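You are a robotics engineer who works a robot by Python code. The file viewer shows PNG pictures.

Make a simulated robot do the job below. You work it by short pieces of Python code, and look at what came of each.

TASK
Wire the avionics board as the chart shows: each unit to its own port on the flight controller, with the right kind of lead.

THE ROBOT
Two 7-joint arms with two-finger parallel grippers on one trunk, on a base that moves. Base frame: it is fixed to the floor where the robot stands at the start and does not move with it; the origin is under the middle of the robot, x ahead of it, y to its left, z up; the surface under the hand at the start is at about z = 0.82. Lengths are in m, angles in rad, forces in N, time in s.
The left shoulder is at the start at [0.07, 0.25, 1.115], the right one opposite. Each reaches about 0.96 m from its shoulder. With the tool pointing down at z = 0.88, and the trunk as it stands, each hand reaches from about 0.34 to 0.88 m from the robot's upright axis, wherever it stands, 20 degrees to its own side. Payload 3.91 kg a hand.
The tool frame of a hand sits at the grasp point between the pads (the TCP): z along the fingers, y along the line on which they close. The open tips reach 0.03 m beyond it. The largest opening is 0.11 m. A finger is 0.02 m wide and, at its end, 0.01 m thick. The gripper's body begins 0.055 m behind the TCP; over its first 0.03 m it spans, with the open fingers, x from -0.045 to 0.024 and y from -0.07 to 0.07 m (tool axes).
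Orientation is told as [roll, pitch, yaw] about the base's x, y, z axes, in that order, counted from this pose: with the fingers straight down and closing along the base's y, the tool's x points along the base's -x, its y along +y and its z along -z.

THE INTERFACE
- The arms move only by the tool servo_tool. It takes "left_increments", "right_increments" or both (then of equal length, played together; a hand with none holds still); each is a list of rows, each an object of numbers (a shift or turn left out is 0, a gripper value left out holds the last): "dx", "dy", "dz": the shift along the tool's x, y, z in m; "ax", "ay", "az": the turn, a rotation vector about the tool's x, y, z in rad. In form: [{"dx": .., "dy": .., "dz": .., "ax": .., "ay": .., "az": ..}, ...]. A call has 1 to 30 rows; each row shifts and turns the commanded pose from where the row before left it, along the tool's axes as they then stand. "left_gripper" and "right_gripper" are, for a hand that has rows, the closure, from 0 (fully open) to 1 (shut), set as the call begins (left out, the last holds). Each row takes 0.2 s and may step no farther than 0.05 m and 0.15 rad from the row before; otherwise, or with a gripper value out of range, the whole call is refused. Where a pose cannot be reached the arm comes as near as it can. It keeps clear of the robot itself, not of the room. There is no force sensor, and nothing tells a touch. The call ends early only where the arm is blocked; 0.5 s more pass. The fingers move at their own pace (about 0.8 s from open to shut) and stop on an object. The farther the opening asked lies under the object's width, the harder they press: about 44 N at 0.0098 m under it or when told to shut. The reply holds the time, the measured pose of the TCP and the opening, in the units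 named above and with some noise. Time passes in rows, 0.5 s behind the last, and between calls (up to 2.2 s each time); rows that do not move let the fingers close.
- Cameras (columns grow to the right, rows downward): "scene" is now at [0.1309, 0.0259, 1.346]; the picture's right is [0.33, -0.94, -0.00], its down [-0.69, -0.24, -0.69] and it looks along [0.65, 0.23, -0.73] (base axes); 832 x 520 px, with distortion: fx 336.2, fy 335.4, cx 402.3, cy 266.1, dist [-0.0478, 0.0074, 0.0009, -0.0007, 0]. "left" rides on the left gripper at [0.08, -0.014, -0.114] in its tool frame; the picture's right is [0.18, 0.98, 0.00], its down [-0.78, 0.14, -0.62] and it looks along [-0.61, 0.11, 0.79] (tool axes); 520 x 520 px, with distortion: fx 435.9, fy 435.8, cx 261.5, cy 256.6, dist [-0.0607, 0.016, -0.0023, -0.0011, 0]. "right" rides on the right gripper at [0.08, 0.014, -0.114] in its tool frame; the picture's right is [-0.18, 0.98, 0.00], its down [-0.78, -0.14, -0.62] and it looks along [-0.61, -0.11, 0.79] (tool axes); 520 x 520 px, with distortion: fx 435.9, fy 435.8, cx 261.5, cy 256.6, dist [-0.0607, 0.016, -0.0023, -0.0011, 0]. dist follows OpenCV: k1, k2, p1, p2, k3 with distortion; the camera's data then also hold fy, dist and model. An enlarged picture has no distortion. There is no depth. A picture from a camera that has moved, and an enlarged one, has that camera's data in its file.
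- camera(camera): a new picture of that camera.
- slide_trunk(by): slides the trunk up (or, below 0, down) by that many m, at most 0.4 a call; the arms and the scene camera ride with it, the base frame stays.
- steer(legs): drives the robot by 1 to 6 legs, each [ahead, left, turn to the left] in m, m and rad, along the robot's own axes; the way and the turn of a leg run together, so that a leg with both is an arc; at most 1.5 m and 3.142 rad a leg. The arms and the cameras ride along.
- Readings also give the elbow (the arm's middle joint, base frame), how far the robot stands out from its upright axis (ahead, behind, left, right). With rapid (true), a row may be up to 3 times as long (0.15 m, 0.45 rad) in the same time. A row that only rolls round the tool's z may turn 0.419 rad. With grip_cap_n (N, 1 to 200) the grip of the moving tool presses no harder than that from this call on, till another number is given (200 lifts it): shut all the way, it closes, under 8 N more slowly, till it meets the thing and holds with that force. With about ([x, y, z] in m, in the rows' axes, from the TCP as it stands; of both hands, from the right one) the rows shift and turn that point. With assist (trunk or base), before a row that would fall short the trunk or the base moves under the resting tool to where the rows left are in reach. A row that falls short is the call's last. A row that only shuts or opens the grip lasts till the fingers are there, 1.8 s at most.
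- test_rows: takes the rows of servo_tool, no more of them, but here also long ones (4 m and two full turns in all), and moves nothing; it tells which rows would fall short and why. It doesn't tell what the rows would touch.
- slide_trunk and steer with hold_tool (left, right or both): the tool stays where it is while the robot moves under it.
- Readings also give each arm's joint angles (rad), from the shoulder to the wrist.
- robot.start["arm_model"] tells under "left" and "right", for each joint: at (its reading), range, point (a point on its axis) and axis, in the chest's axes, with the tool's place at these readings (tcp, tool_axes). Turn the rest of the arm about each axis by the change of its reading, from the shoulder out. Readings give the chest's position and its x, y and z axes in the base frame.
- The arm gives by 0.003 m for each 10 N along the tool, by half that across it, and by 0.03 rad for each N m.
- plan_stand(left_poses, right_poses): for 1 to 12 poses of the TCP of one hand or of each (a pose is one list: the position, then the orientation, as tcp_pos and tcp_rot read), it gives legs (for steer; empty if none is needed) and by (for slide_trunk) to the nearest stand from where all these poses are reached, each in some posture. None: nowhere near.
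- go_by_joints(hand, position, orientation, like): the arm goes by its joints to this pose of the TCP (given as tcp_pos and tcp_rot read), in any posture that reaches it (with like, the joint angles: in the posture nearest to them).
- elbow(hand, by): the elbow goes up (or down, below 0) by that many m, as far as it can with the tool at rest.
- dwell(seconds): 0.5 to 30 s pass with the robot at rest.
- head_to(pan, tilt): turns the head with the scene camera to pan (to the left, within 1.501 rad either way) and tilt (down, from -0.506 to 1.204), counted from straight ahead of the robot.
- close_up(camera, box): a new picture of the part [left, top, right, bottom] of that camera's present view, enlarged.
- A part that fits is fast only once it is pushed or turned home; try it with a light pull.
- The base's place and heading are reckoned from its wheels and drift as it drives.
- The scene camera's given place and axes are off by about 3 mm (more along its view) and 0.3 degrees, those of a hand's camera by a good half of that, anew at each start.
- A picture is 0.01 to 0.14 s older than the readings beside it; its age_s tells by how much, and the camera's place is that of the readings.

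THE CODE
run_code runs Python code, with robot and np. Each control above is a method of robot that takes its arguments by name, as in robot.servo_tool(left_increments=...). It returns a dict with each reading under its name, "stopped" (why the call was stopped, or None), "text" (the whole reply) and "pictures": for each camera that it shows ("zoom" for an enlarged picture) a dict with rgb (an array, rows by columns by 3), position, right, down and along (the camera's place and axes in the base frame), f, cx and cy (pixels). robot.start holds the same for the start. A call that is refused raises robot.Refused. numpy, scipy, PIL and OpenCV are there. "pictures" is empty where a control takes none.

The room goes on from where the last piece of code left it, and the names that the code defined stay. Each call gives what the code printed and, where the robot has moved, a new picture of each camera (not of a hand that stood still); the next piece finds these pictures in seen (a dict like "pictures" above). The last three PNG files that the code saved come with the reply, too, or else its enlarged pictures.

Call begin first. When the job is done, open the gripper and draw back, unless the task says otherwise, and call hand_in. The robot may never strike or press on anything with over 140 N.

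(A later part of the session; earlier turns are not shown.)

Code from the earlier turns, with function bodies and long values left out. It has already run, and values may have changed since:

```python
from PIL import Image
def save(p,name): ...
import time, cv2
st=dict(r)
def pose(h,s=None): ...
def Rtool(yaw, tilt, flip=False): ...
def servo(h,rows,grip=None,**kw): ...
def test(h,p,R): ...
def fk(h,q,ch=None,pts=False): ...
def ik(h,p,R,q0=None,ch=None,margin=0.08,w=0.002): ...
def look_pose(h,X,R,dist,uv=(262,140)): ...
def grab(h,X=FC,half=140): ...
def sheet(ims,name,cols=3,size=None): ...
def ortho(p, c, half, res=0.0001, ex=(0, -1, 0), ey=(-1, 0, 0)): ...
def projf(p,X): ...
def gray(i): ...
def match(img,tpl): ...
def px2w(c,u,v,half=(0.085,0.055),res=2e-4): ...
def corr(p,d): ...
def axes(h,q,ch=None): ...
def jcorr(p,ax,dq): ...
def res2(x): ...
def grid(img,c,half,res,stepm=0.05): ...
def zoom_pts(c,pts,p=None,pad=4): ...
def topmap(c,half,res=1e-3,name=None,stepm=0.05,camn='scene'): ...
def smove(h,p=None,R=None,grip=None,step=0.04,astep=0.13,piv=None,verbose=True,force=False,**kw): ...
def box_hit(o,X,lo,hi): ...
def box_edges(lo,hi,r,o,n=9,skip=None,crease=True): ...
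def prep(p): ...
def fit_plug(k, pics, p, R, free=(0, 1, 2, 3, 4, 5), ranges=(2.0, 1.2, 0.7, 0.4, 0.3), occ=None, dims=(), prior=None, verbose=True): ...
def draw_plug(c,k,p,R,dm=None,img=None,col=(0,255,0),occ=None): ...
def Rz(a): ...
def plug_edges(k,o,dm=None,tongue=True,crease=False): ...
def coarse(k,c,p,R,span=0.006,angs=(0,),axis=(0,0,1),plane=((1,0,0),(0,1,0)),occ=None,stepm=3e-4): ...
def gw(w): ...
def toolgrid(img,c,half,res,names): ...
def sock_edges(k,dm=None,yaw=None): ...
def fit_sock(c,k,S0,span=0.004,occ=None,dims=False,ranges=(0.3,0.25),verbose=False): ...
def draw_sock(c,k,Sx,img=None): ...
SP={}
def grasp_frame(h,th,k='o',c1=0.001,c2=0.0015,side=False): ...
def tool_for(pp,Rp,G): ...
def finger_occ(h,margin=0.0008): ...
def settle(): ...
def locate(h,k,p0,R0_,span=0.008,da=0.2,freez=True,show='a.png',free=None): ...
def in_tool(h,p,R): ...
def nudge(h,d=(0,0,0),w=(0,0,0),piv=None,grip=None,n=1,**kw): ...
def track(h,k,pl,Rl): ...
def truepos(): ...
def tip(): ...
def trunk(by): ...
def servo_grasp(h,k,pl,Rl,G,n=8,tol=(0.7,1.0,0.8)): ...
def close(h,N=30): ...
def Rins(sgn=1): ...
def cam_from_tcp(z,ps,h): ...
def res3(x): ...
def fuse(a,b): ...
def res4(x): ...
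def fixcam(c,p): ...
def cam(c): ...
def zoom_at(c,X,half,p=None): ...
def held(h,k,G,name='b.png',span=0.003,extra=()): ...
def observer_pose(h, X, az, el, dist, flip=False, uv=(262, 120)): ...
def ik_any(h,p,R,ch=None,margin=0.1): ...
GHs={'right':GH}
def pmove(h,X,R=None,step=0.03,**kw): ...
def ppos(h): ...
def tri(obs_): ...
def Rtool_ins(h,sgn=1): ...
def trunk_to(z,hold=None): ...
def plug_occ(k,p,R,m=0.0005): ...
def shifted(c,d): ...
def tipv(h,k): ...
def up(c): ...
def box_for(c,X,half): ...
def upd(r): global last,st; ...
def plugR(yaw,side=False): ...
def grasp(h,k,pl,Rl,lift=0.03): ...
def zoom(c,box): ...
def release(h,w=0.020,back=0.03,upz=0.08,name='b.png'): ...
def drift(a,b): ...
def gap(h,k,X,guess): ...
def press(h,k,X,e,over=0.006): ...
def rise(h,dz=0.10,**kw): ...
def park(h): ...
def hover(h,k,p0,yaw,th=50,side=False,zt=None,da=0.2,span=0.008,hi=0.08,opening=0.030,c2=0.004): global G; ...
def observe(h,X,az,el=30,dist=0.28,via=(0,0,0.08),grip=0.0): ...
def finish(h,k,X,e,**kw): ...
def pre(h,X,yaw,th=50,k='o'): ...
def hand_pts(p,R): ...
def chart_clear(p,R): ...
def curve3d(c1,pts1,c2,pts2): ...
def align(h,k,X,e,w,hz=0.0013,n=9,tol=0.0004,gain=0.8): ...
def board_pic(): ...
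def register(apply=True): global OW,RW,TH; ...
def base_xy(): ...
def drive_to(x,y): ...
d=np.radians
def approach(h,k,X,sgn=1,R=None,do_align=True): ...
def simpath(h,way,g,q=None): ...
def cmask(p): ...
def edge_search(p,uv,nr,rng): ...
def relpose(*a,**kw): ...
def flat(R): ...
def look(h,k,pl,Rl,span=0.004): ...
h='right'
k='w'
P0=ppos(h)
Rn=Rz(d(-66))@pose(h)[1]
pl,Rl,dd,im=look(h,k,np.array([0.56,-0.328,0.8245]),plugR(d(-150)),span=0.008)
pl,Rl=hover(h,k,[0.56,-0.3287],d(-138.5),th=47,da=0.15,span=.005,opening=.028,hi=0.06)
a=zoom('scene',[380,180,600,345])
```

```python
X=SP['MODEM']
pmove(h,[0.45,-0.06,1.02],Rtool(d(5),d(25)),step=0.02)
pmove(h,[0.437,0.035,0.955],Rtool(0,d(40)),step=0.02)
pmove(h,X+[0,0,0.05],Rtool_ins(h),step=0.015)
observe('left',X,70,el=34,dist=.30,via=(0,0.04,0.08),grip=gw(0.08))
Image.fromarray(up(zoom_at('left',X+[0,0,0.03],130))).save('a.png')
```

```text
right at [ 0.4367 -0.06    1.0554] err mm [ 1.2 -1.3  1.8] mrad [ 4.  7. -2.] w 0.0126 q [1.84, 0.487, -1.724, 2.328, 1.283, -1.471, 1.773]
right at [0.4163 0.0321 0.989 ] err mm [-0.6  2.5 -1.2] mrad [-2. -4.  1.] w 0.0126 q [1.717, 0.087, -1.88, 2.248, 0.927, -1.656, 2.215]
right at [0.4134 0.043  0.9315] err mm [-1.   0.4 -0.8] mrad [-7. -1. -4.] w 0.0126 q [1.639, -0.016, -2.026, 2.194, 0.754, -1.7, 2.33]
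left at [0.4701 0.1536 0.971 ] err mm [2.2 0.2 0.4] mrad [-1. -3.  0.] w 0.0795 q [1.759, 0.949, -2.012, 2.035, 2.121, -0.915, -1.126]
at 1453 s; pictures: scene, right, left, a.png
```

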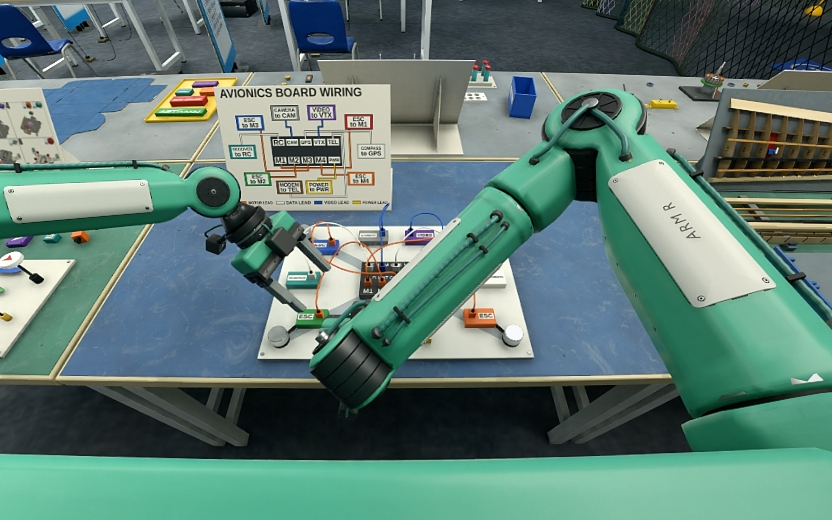

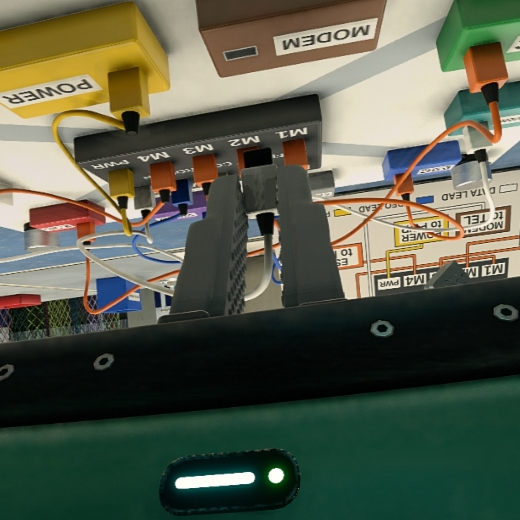

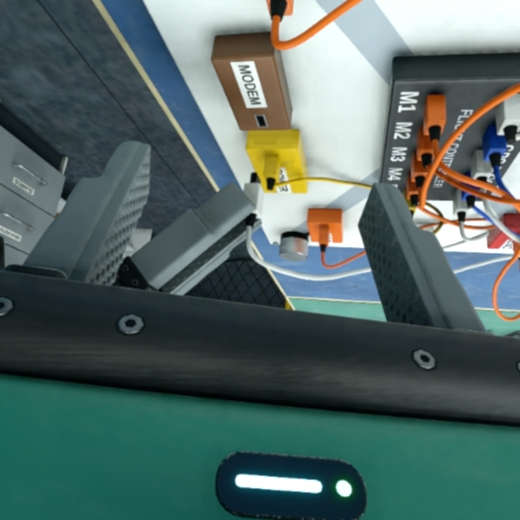

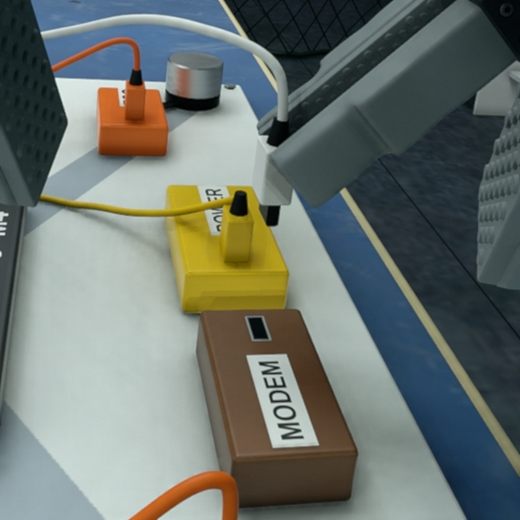

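```python
POLAR=True
e,w=approach(h,k,X)
```

```text
right at [0.4116 0.0453 0.8961] err mm [ 0.9 -1.9  0.6] mrad [ 3. -2.  7.] w 0.0126 q [1.567, -0.044, -2.089, 2.143, 0.691, -1.7, 2.353]
fit w n 39 median mm 0.024 inl 1.00 {}
held: in tool [0.0043 0.0001 0.0399] slip mm (a,w,t) [ 0.45  0.21 -1.05] turn deg [ 0.1 -0.8  0.4] width 0.0126
 tip-socket mm [0.29 2.45 6.34] own view only [-0.08  2.46  6.44] tilt deg [-0.6 -0.2 -0.4]
cmd [-0.23 -1.96 -3.02] tip-socket mm [0.87 0.67 4.75] own view only [0.97 0.56 4.67] tilt deg [-0.5  0.1 -0.4]
cmd [-0.39 -0.3  -2.07] tip-socket mm [ 0.6  -0.36  2.28] own view only [-0.05 -0.33  2.44] tilt deg [-0.   0.2 -0.4]
cmd [-0.27  0.16 -0.49] tip-socket mm [ 0.5  -0.47  1.68] own view only [-0.23 -0.41  1.93] tilt deg [-0.6  0.5 -0.4]
cmd [-0.23  0.21 -0.19] tip-socket mm [ 0.17 -0.47  1.42] own view only [-0.57 -0.43  1.66] tilt deg [-0.7  0.2 -0.4]
at 1456 s; pictures: scene, right, b.png, a.png
```

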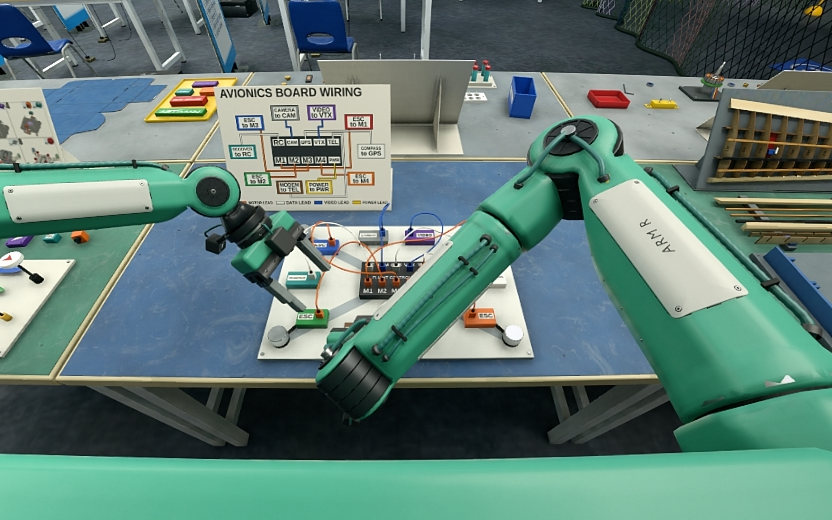

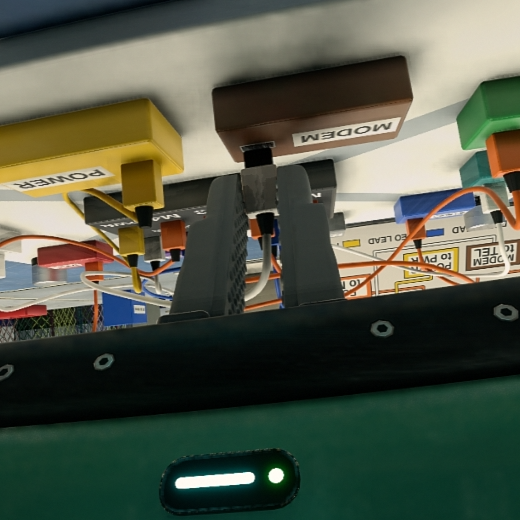

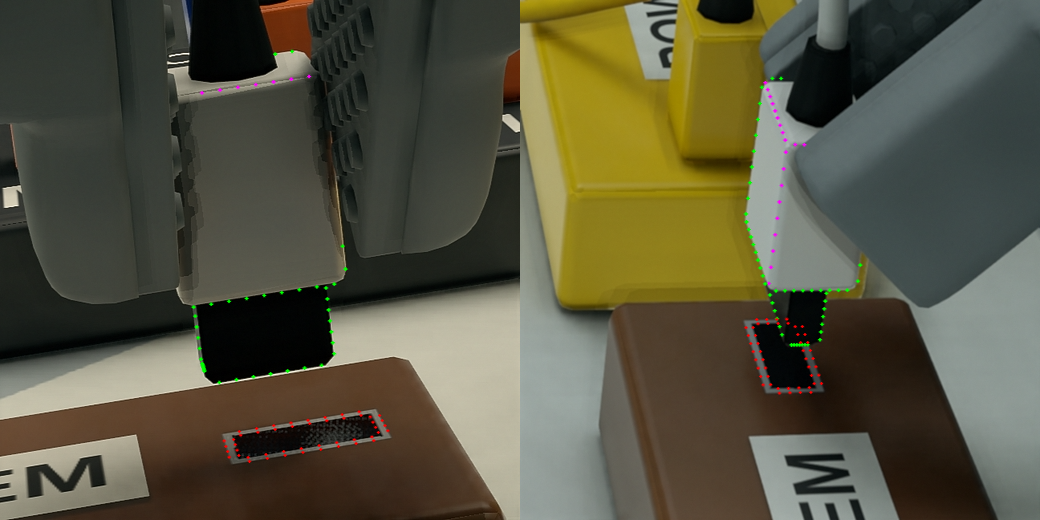

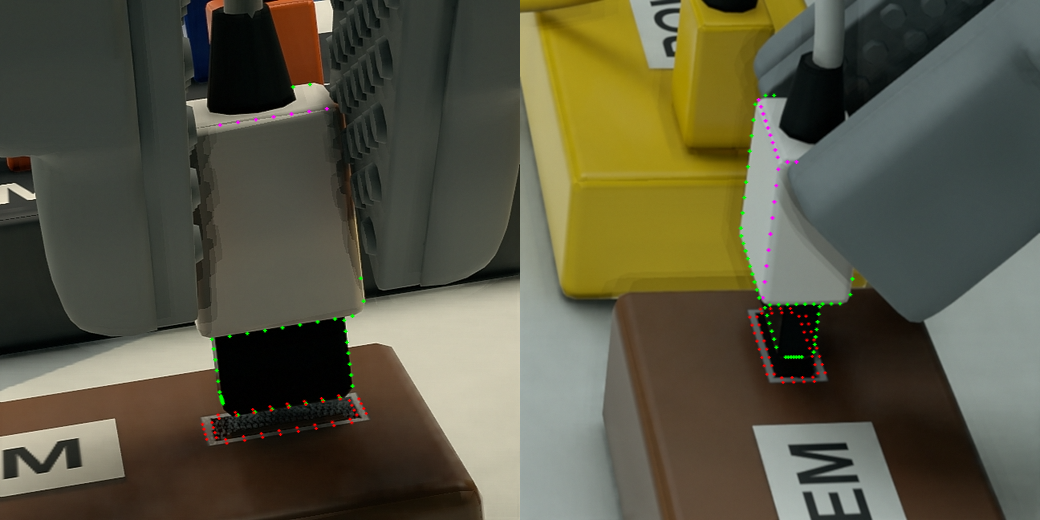

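```python
nudge(h,[0,0.0002,0]); e,w=relpose(h,k,X,span=0.003)
if np.linalg.norm(e[:2])>0.00055: e,w=align(h,k,X,e,w)
ok=finish(h,k,X,e,w=0.020)
```

```text
tip-socket mm [-0.43 -0.43  0.87] own view only [-0.89 -0.52  0.87] tilt deg [-0.5 -0.6  0.4]
cmd [0.19 0.19 0.22] tip-socket mm [-0.43 -0.46  0.86] own view only [-0.88 -0.51  0.9 ] tilt deg [-0.6 -0.3 -0.4]
cmd [0.19 0.21 0.22] tip-socket mm [ 0.07 -0.25  0.86] own view only [-0.51 -0.24  0.98] tilt deg [-0.7 -0.1 -0.5]
gap mm 4.92
gap mm -0.27
gap mm -0.27 overtravel 0.0080
light pull: gap mm -0.37
ok True
released gap -0.20
at 1462 s; pictures: scene, right, a.png, b.png
```

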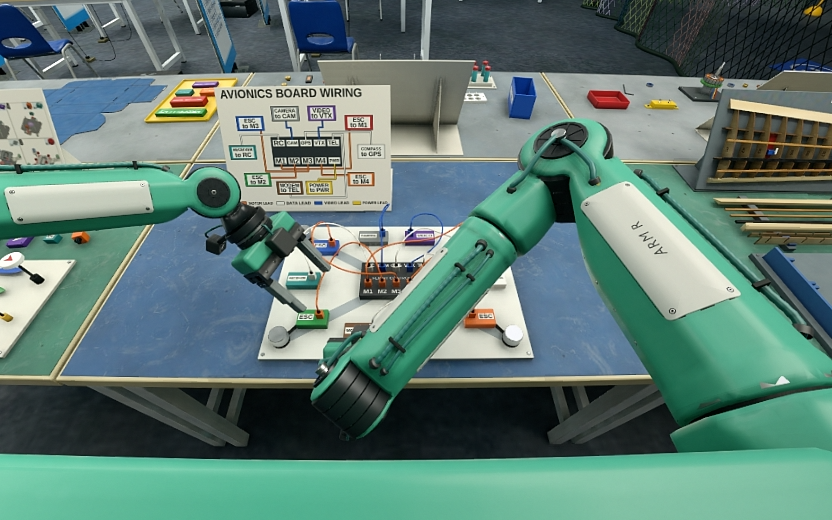

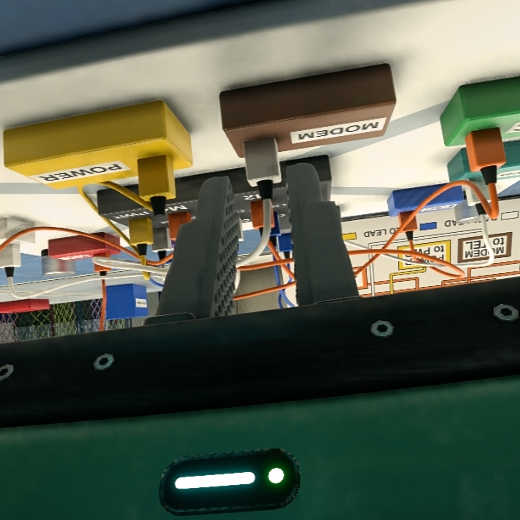

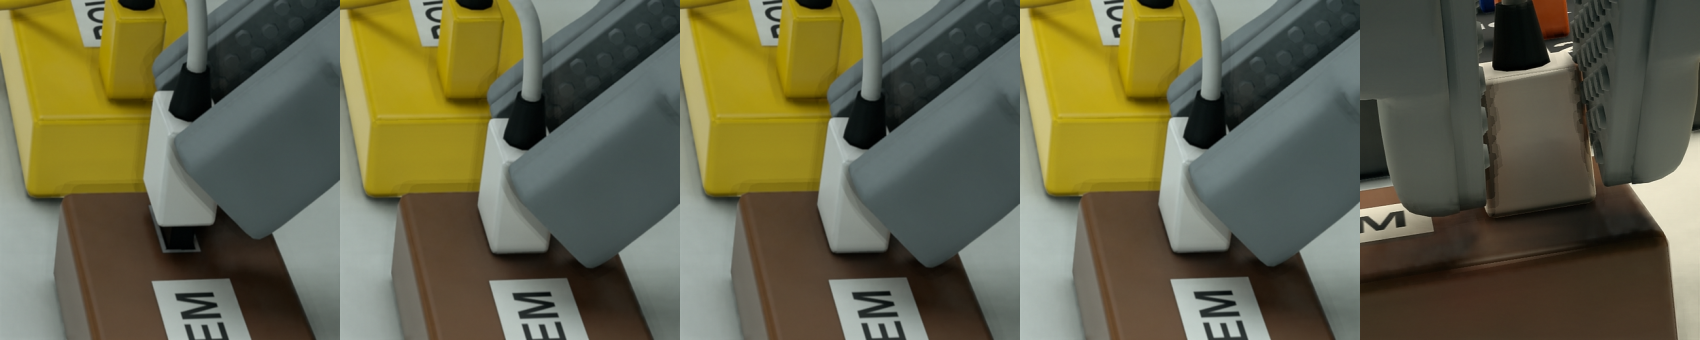

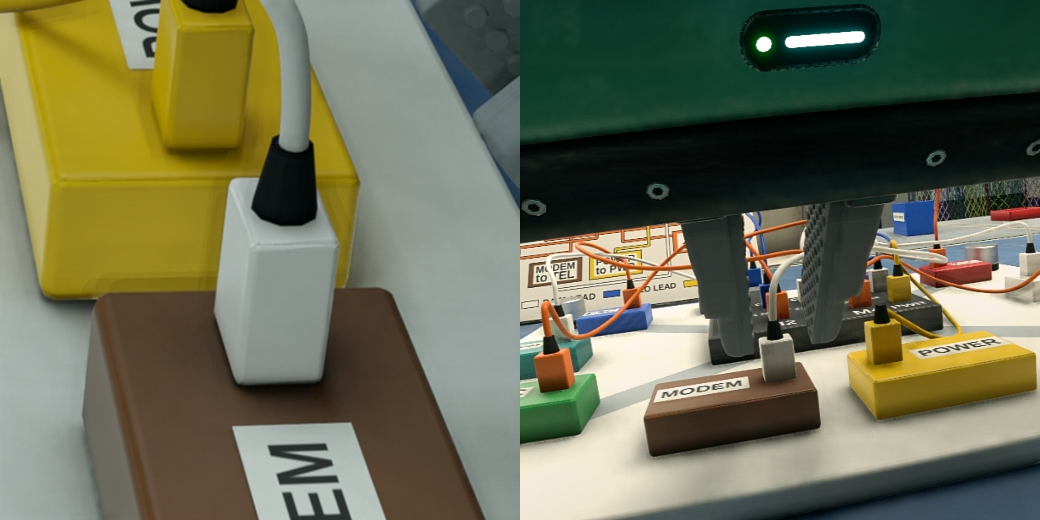

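```python
servo(h,[dict(dz=-0.01)]*2)
rise('left',0.10); park('left')
p,R=pose('right'); smove('right',p+[0.0,0,0.09],Rtool(0,d(35)),verbose=False); smove('right',[0.44,-0.15,1.12],Rtool(0,d(15)),verbose=False); park('right')
save(zoom('scene',[215,78,400,215]),'a.png')
save(zoom('scene',[255,190,535,365]),'z.png')
```

```text
at 1475 s; pictures: scene, right, left, a.png, z.png
```

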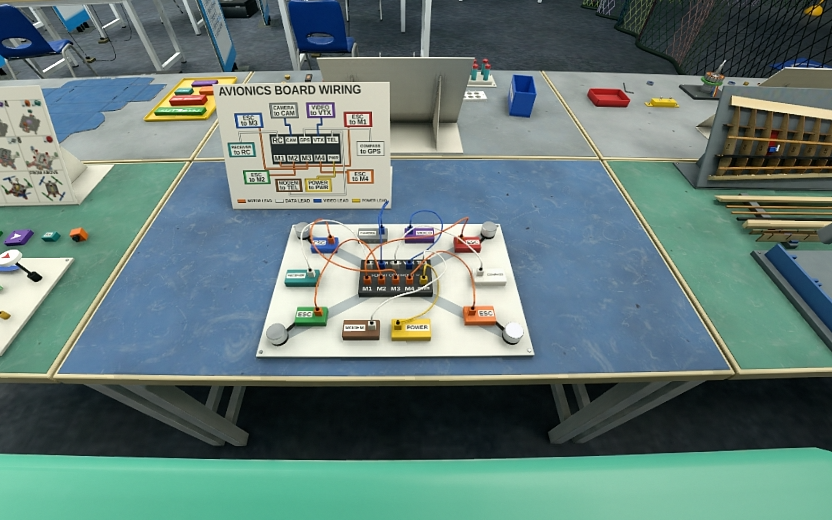

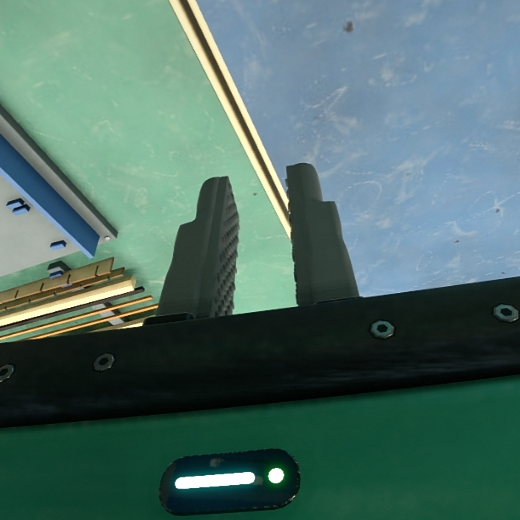

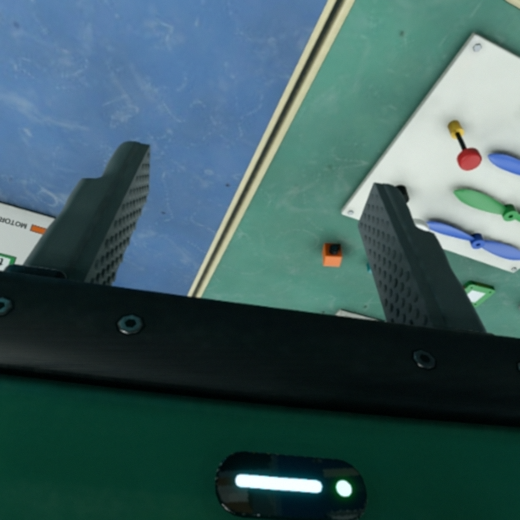

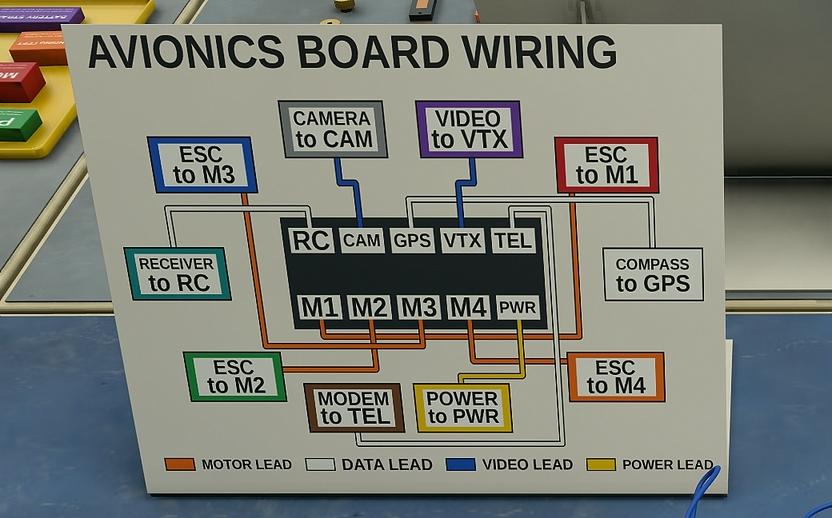

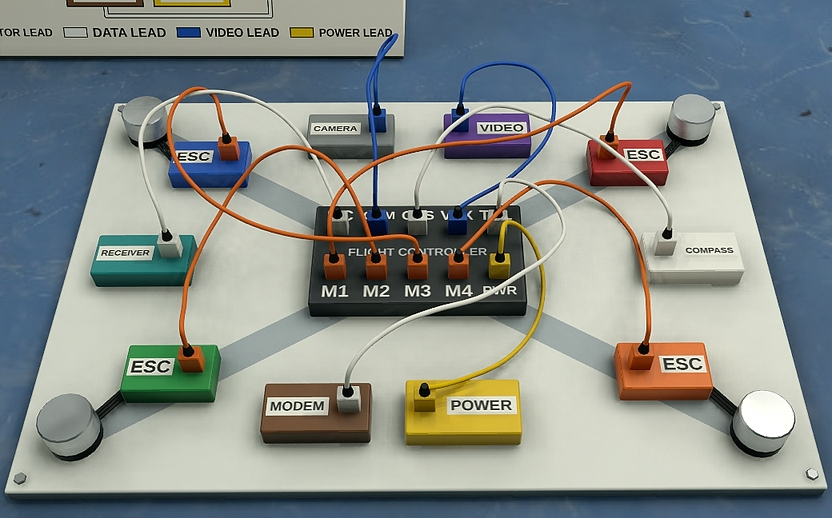

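```python
def insp(h,names,fn,half=22):
    ims=[]
    for n in names:
        im=np.ascontiguousarray(up(zoom_at(h,SP[n]+[0,0,0.007],half))); cv2.putText(im,n,(8,40),cv2.FONT_HERSHEY_SIMPLEX,1.4,(255,0,255),3); ims.append(im)
    sheet(ims,fn,5,330)
C=np.array([0.57,0.04,0.85])
for az,el,di in ((125,24,.42),(118,24,.45),(110,24,.45)):
    p,R=observer_pose('left',C,d(az),d(el),di); t=test('left',p,R); print(az,np.round(p,3),np.round(hand_pts(p,R).min(0),3),t[:60])
    if 'every row' in t: break
observe('left',C,az,el=el,dist=di,via=(0,0.03,0.06),grip=0.0)
insp('left',['RC','CAM','GPS','M1','M2','M3','RECEIVER','BLUE','CAMERA','VIDEO'],'a.png',26)
```

```text
125 [0.419 0.234 0.997] [0.292 0.219 0.996] every row is in reach
left at [0.4183 0.2332 0.9971] err mm [ 1.   0.9 -0. ] mrad [-3. -1. -1.] w 0.1096 q [1.993, 1.484, -2.241, 2.473, 1.335, -0.592, 0.079]
at 1479 s; pictures: scene, left, a.png
```

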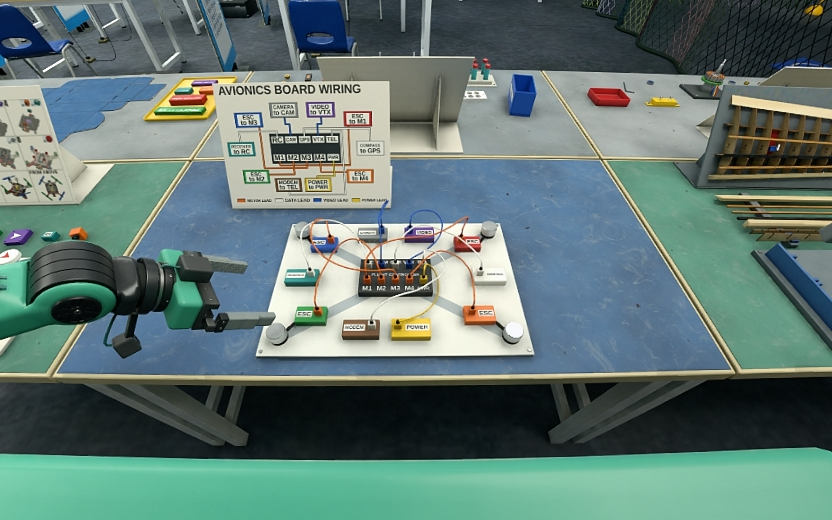

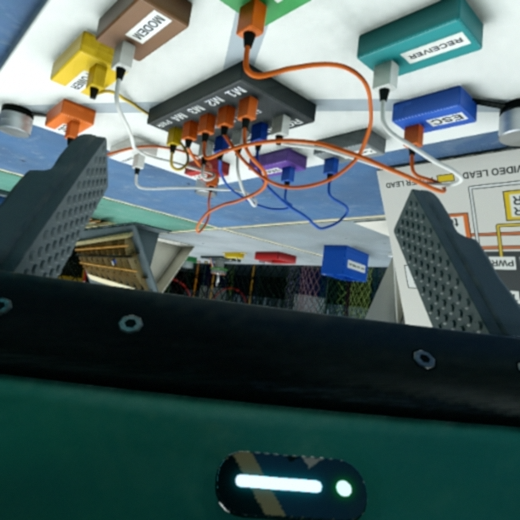

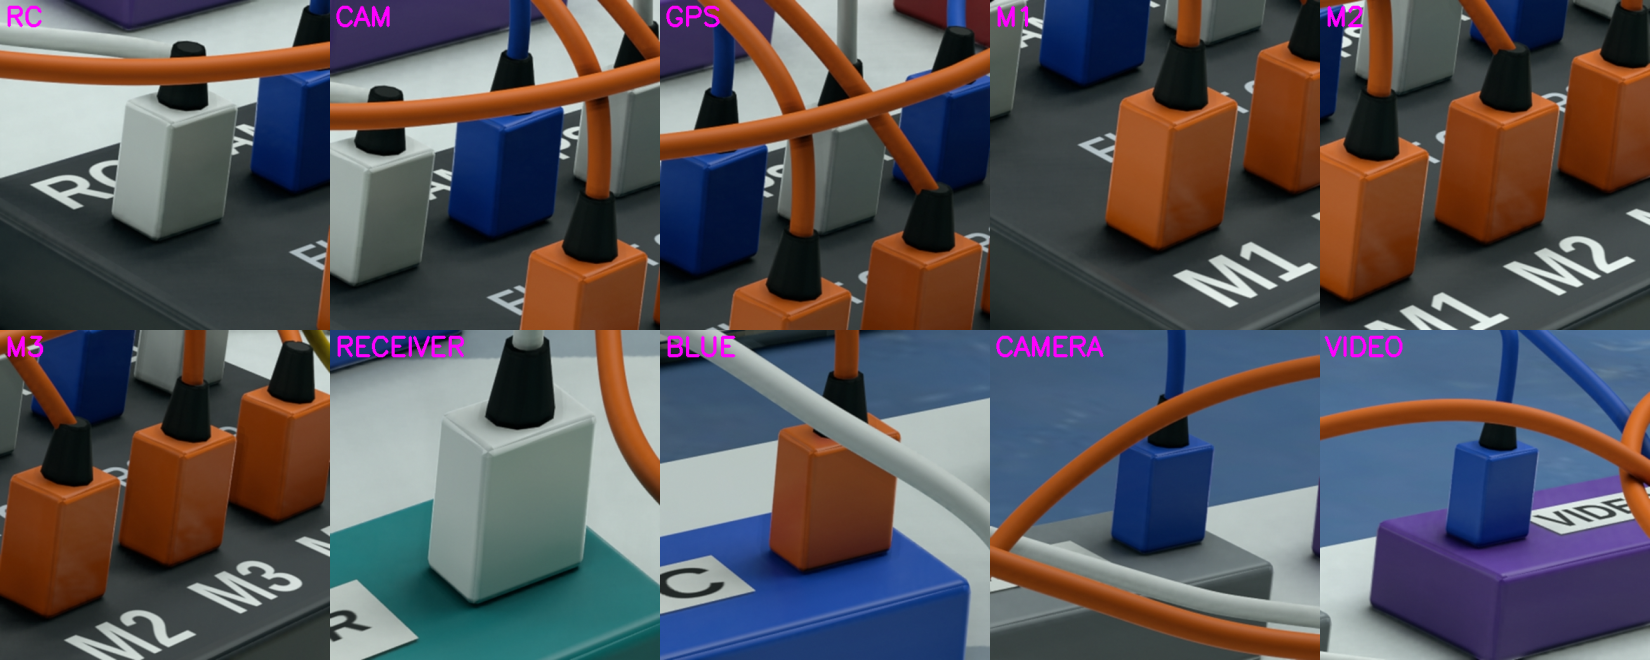

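```python
def tile(h,n,half):
    im=np.ascontiguousarray(up(zoom_at(h,SP[n]+[0,0,0.007],half))); cv2.putText(im,n,(8,40),cv2.FONT_HERSHEY_SIMPLEX,1.4,(255,0,255),3); return im
observe('left',np.array([0.46,0.10,0.85]),95,el=22,dist=.38,via=(0,0.02,0.03),grip=0.0)
ims=[tile('left','GREEN',28),tile('left','MODEM',26)]
rise('left',0.08); park('left')
C=np.array([0.56,-0.08,0.85])
for az,el,di in ((-120,24,.42),(-112,24,.44),(-105,24,.45)):
    p,R=observer_pose('right',C,d(az),d(el),di); t=test('right',p,R); print(az,np.round(p,3),np.round(hand_pts(p,R).min(0),3),t[:60])
    if 'every row' in t: break
observe('right',C,az,el=el,dist=di,via=(0,-0.03,0.06),grip=0.0)
ims+=[tile('right',n,26) for n in ['VTX','TEL','M4','PWR','COMPASS','RED','ORANGE','POWER']]
sheet(ims,'a.png',5,330)
```

```text
left at [0.432  0.3119 0.9719] err mm [-0.2  0.4  0.6] mrad [ 1.  0. -2.] w 0.1096 q [1.895, 1.515, -2.194, 2.11, 2.26, -0.873, -1.278]
-120 [ 0.427 -0.288  0.998] [ 0.31  -0.455  0.997] every row is in reach
right at [ 0.4276 -0.2888  0.9984] err mm [-0.7  0.6 -0.4] mrad [-1.  2.  1.] w 0.1097 q [1.443, 1.559, -1.656, 2.358, 1.703, -0.654, -0.401]
at 1490 s; pictures: scene, right, left, a.png
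```

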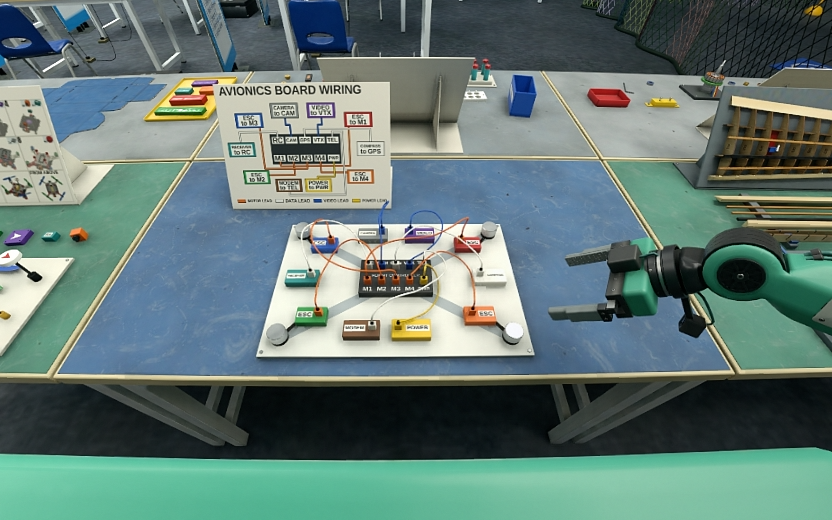

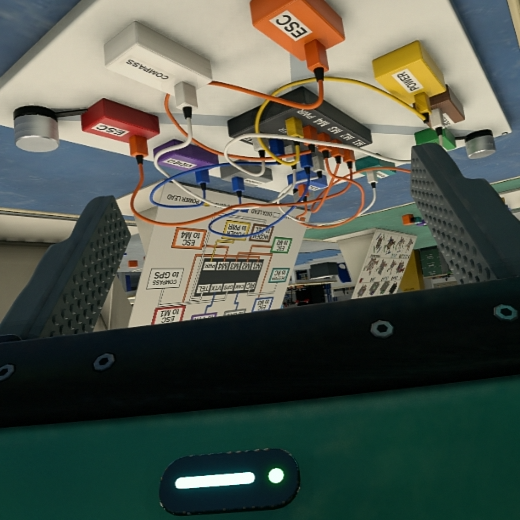

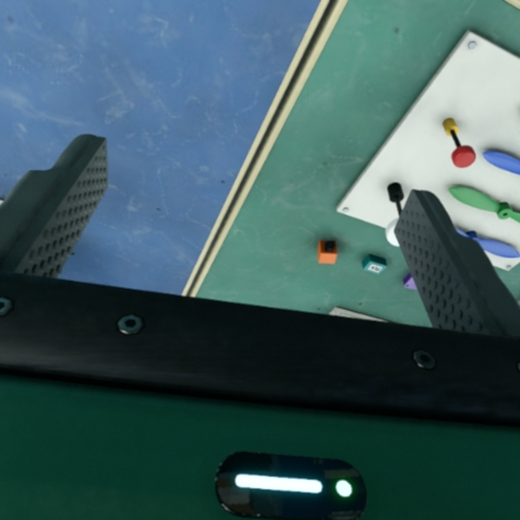

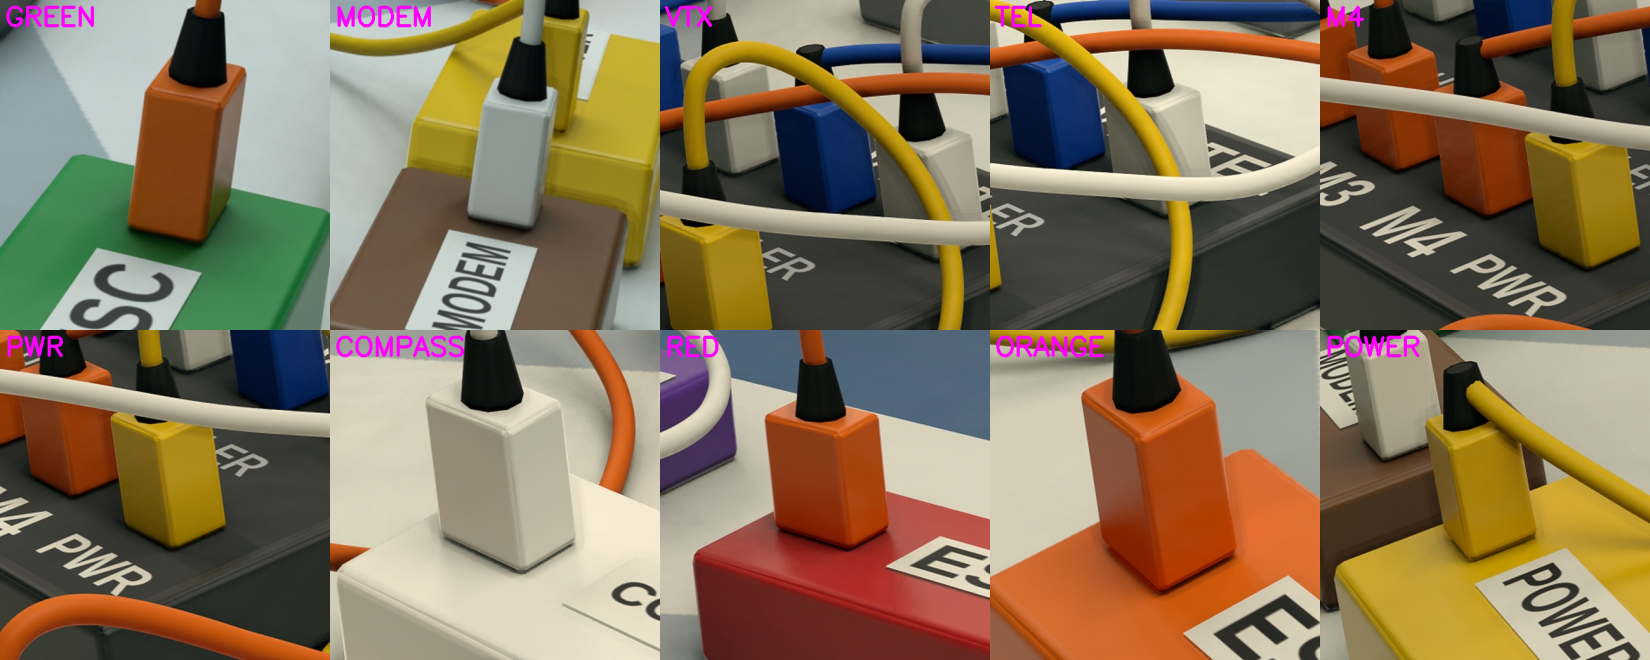

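```python
C=SP['TEL']
p,R=observer_pose('right',C,d(-72),d(16),0.44); print(np.round(p,3),np.round(hand_pts(p,R).min(0),3),test('right',p,R)[:80])
observe('right',C,-72,el=16,dist=.44,via=(0,-0.02,0.05),grip=0.0)
ims=[tile('right',n,24) for n in ['TEL','PWR','COMPASS','RED']]
sheet(ims,'a.png',4,420)
```

```text
[ 0.656 -0.334  0.968] [ 0.61  -0.51   0.946] every row is in reach
right at [ 0.6565 -0.3325  0.967 ] err mm [-0.6 -1.3  0.6] mrad [ 9.  2. -4.] w 0.1097 q [1.395, 0.846, -1.559, 1.089, 2.45, -1.536, -1.749]
at 1494 s; pictures: scene, right, a.png
```

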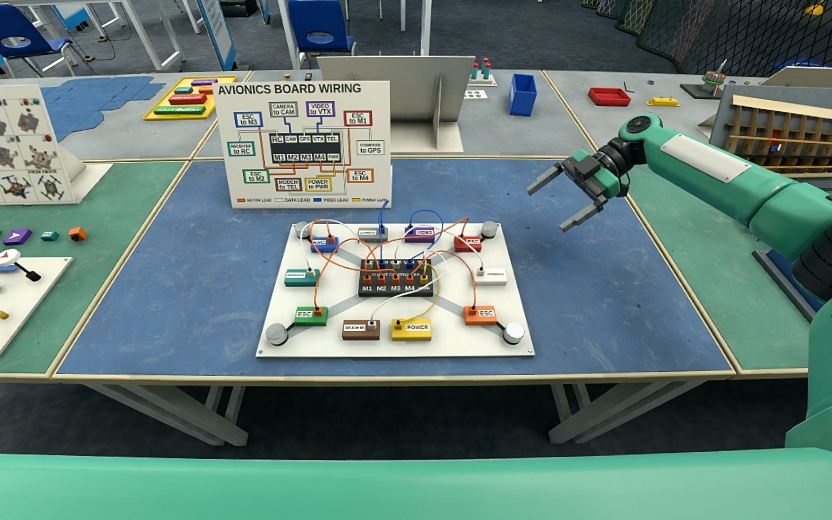

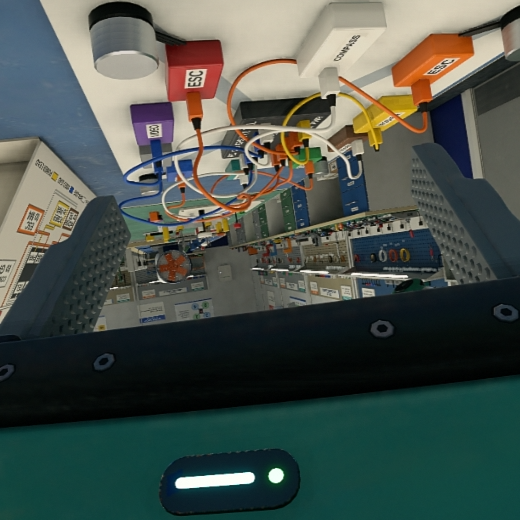

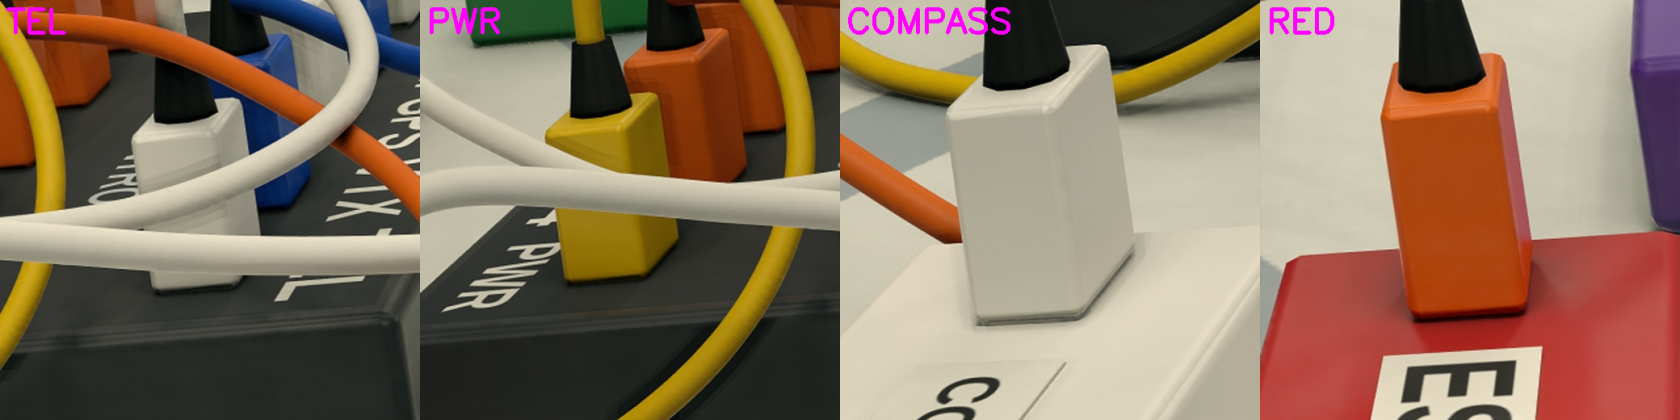

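```python
rise('right',0.10); park('right')
robot.dwell(seconds=4)
print(st['left_width'],st['right_width'],pose('left')[0],pose('right')[0])
save(zoom('scene',[255,190,535,365]),'z.png')
```

```text
0.1096 0.1097 [0.3999 0.5818 1.1494] [ 0.4007 -0.5831  1.1522]
at 1503 s; pictures: scene, right, z.png
```

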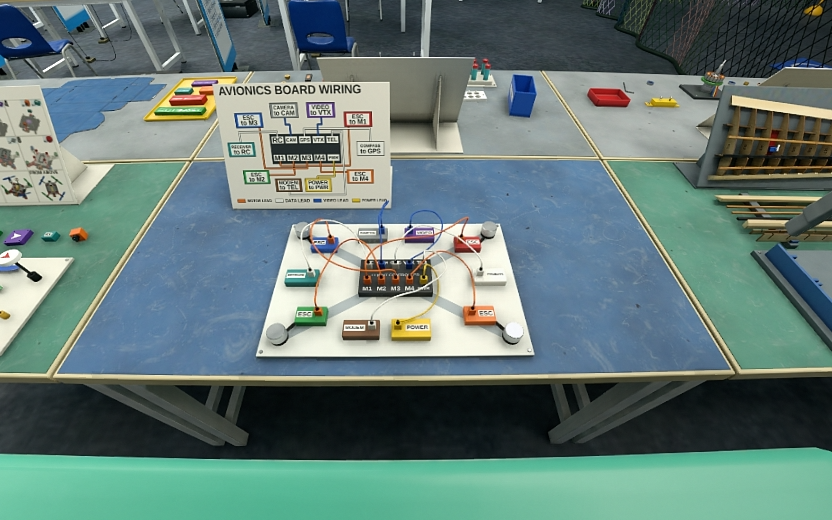

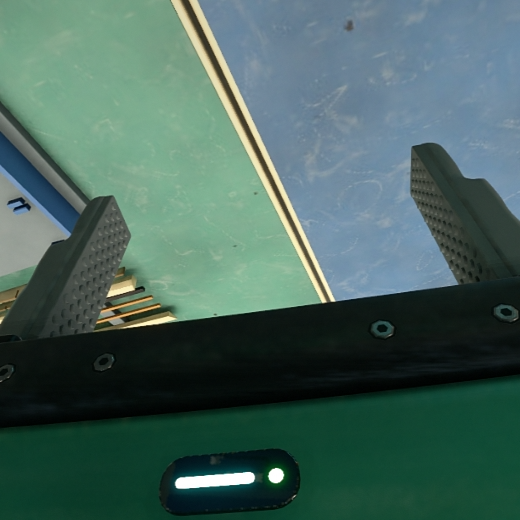

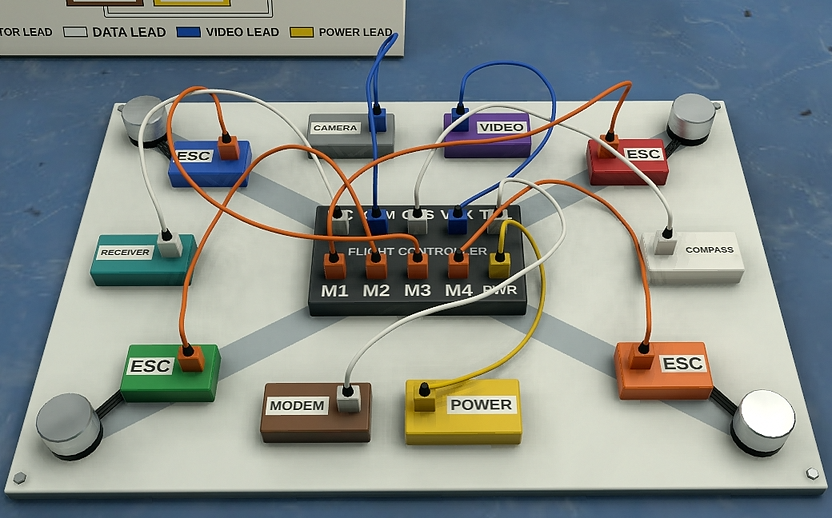

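Request:
hand_in()

```text
Handed in.
```

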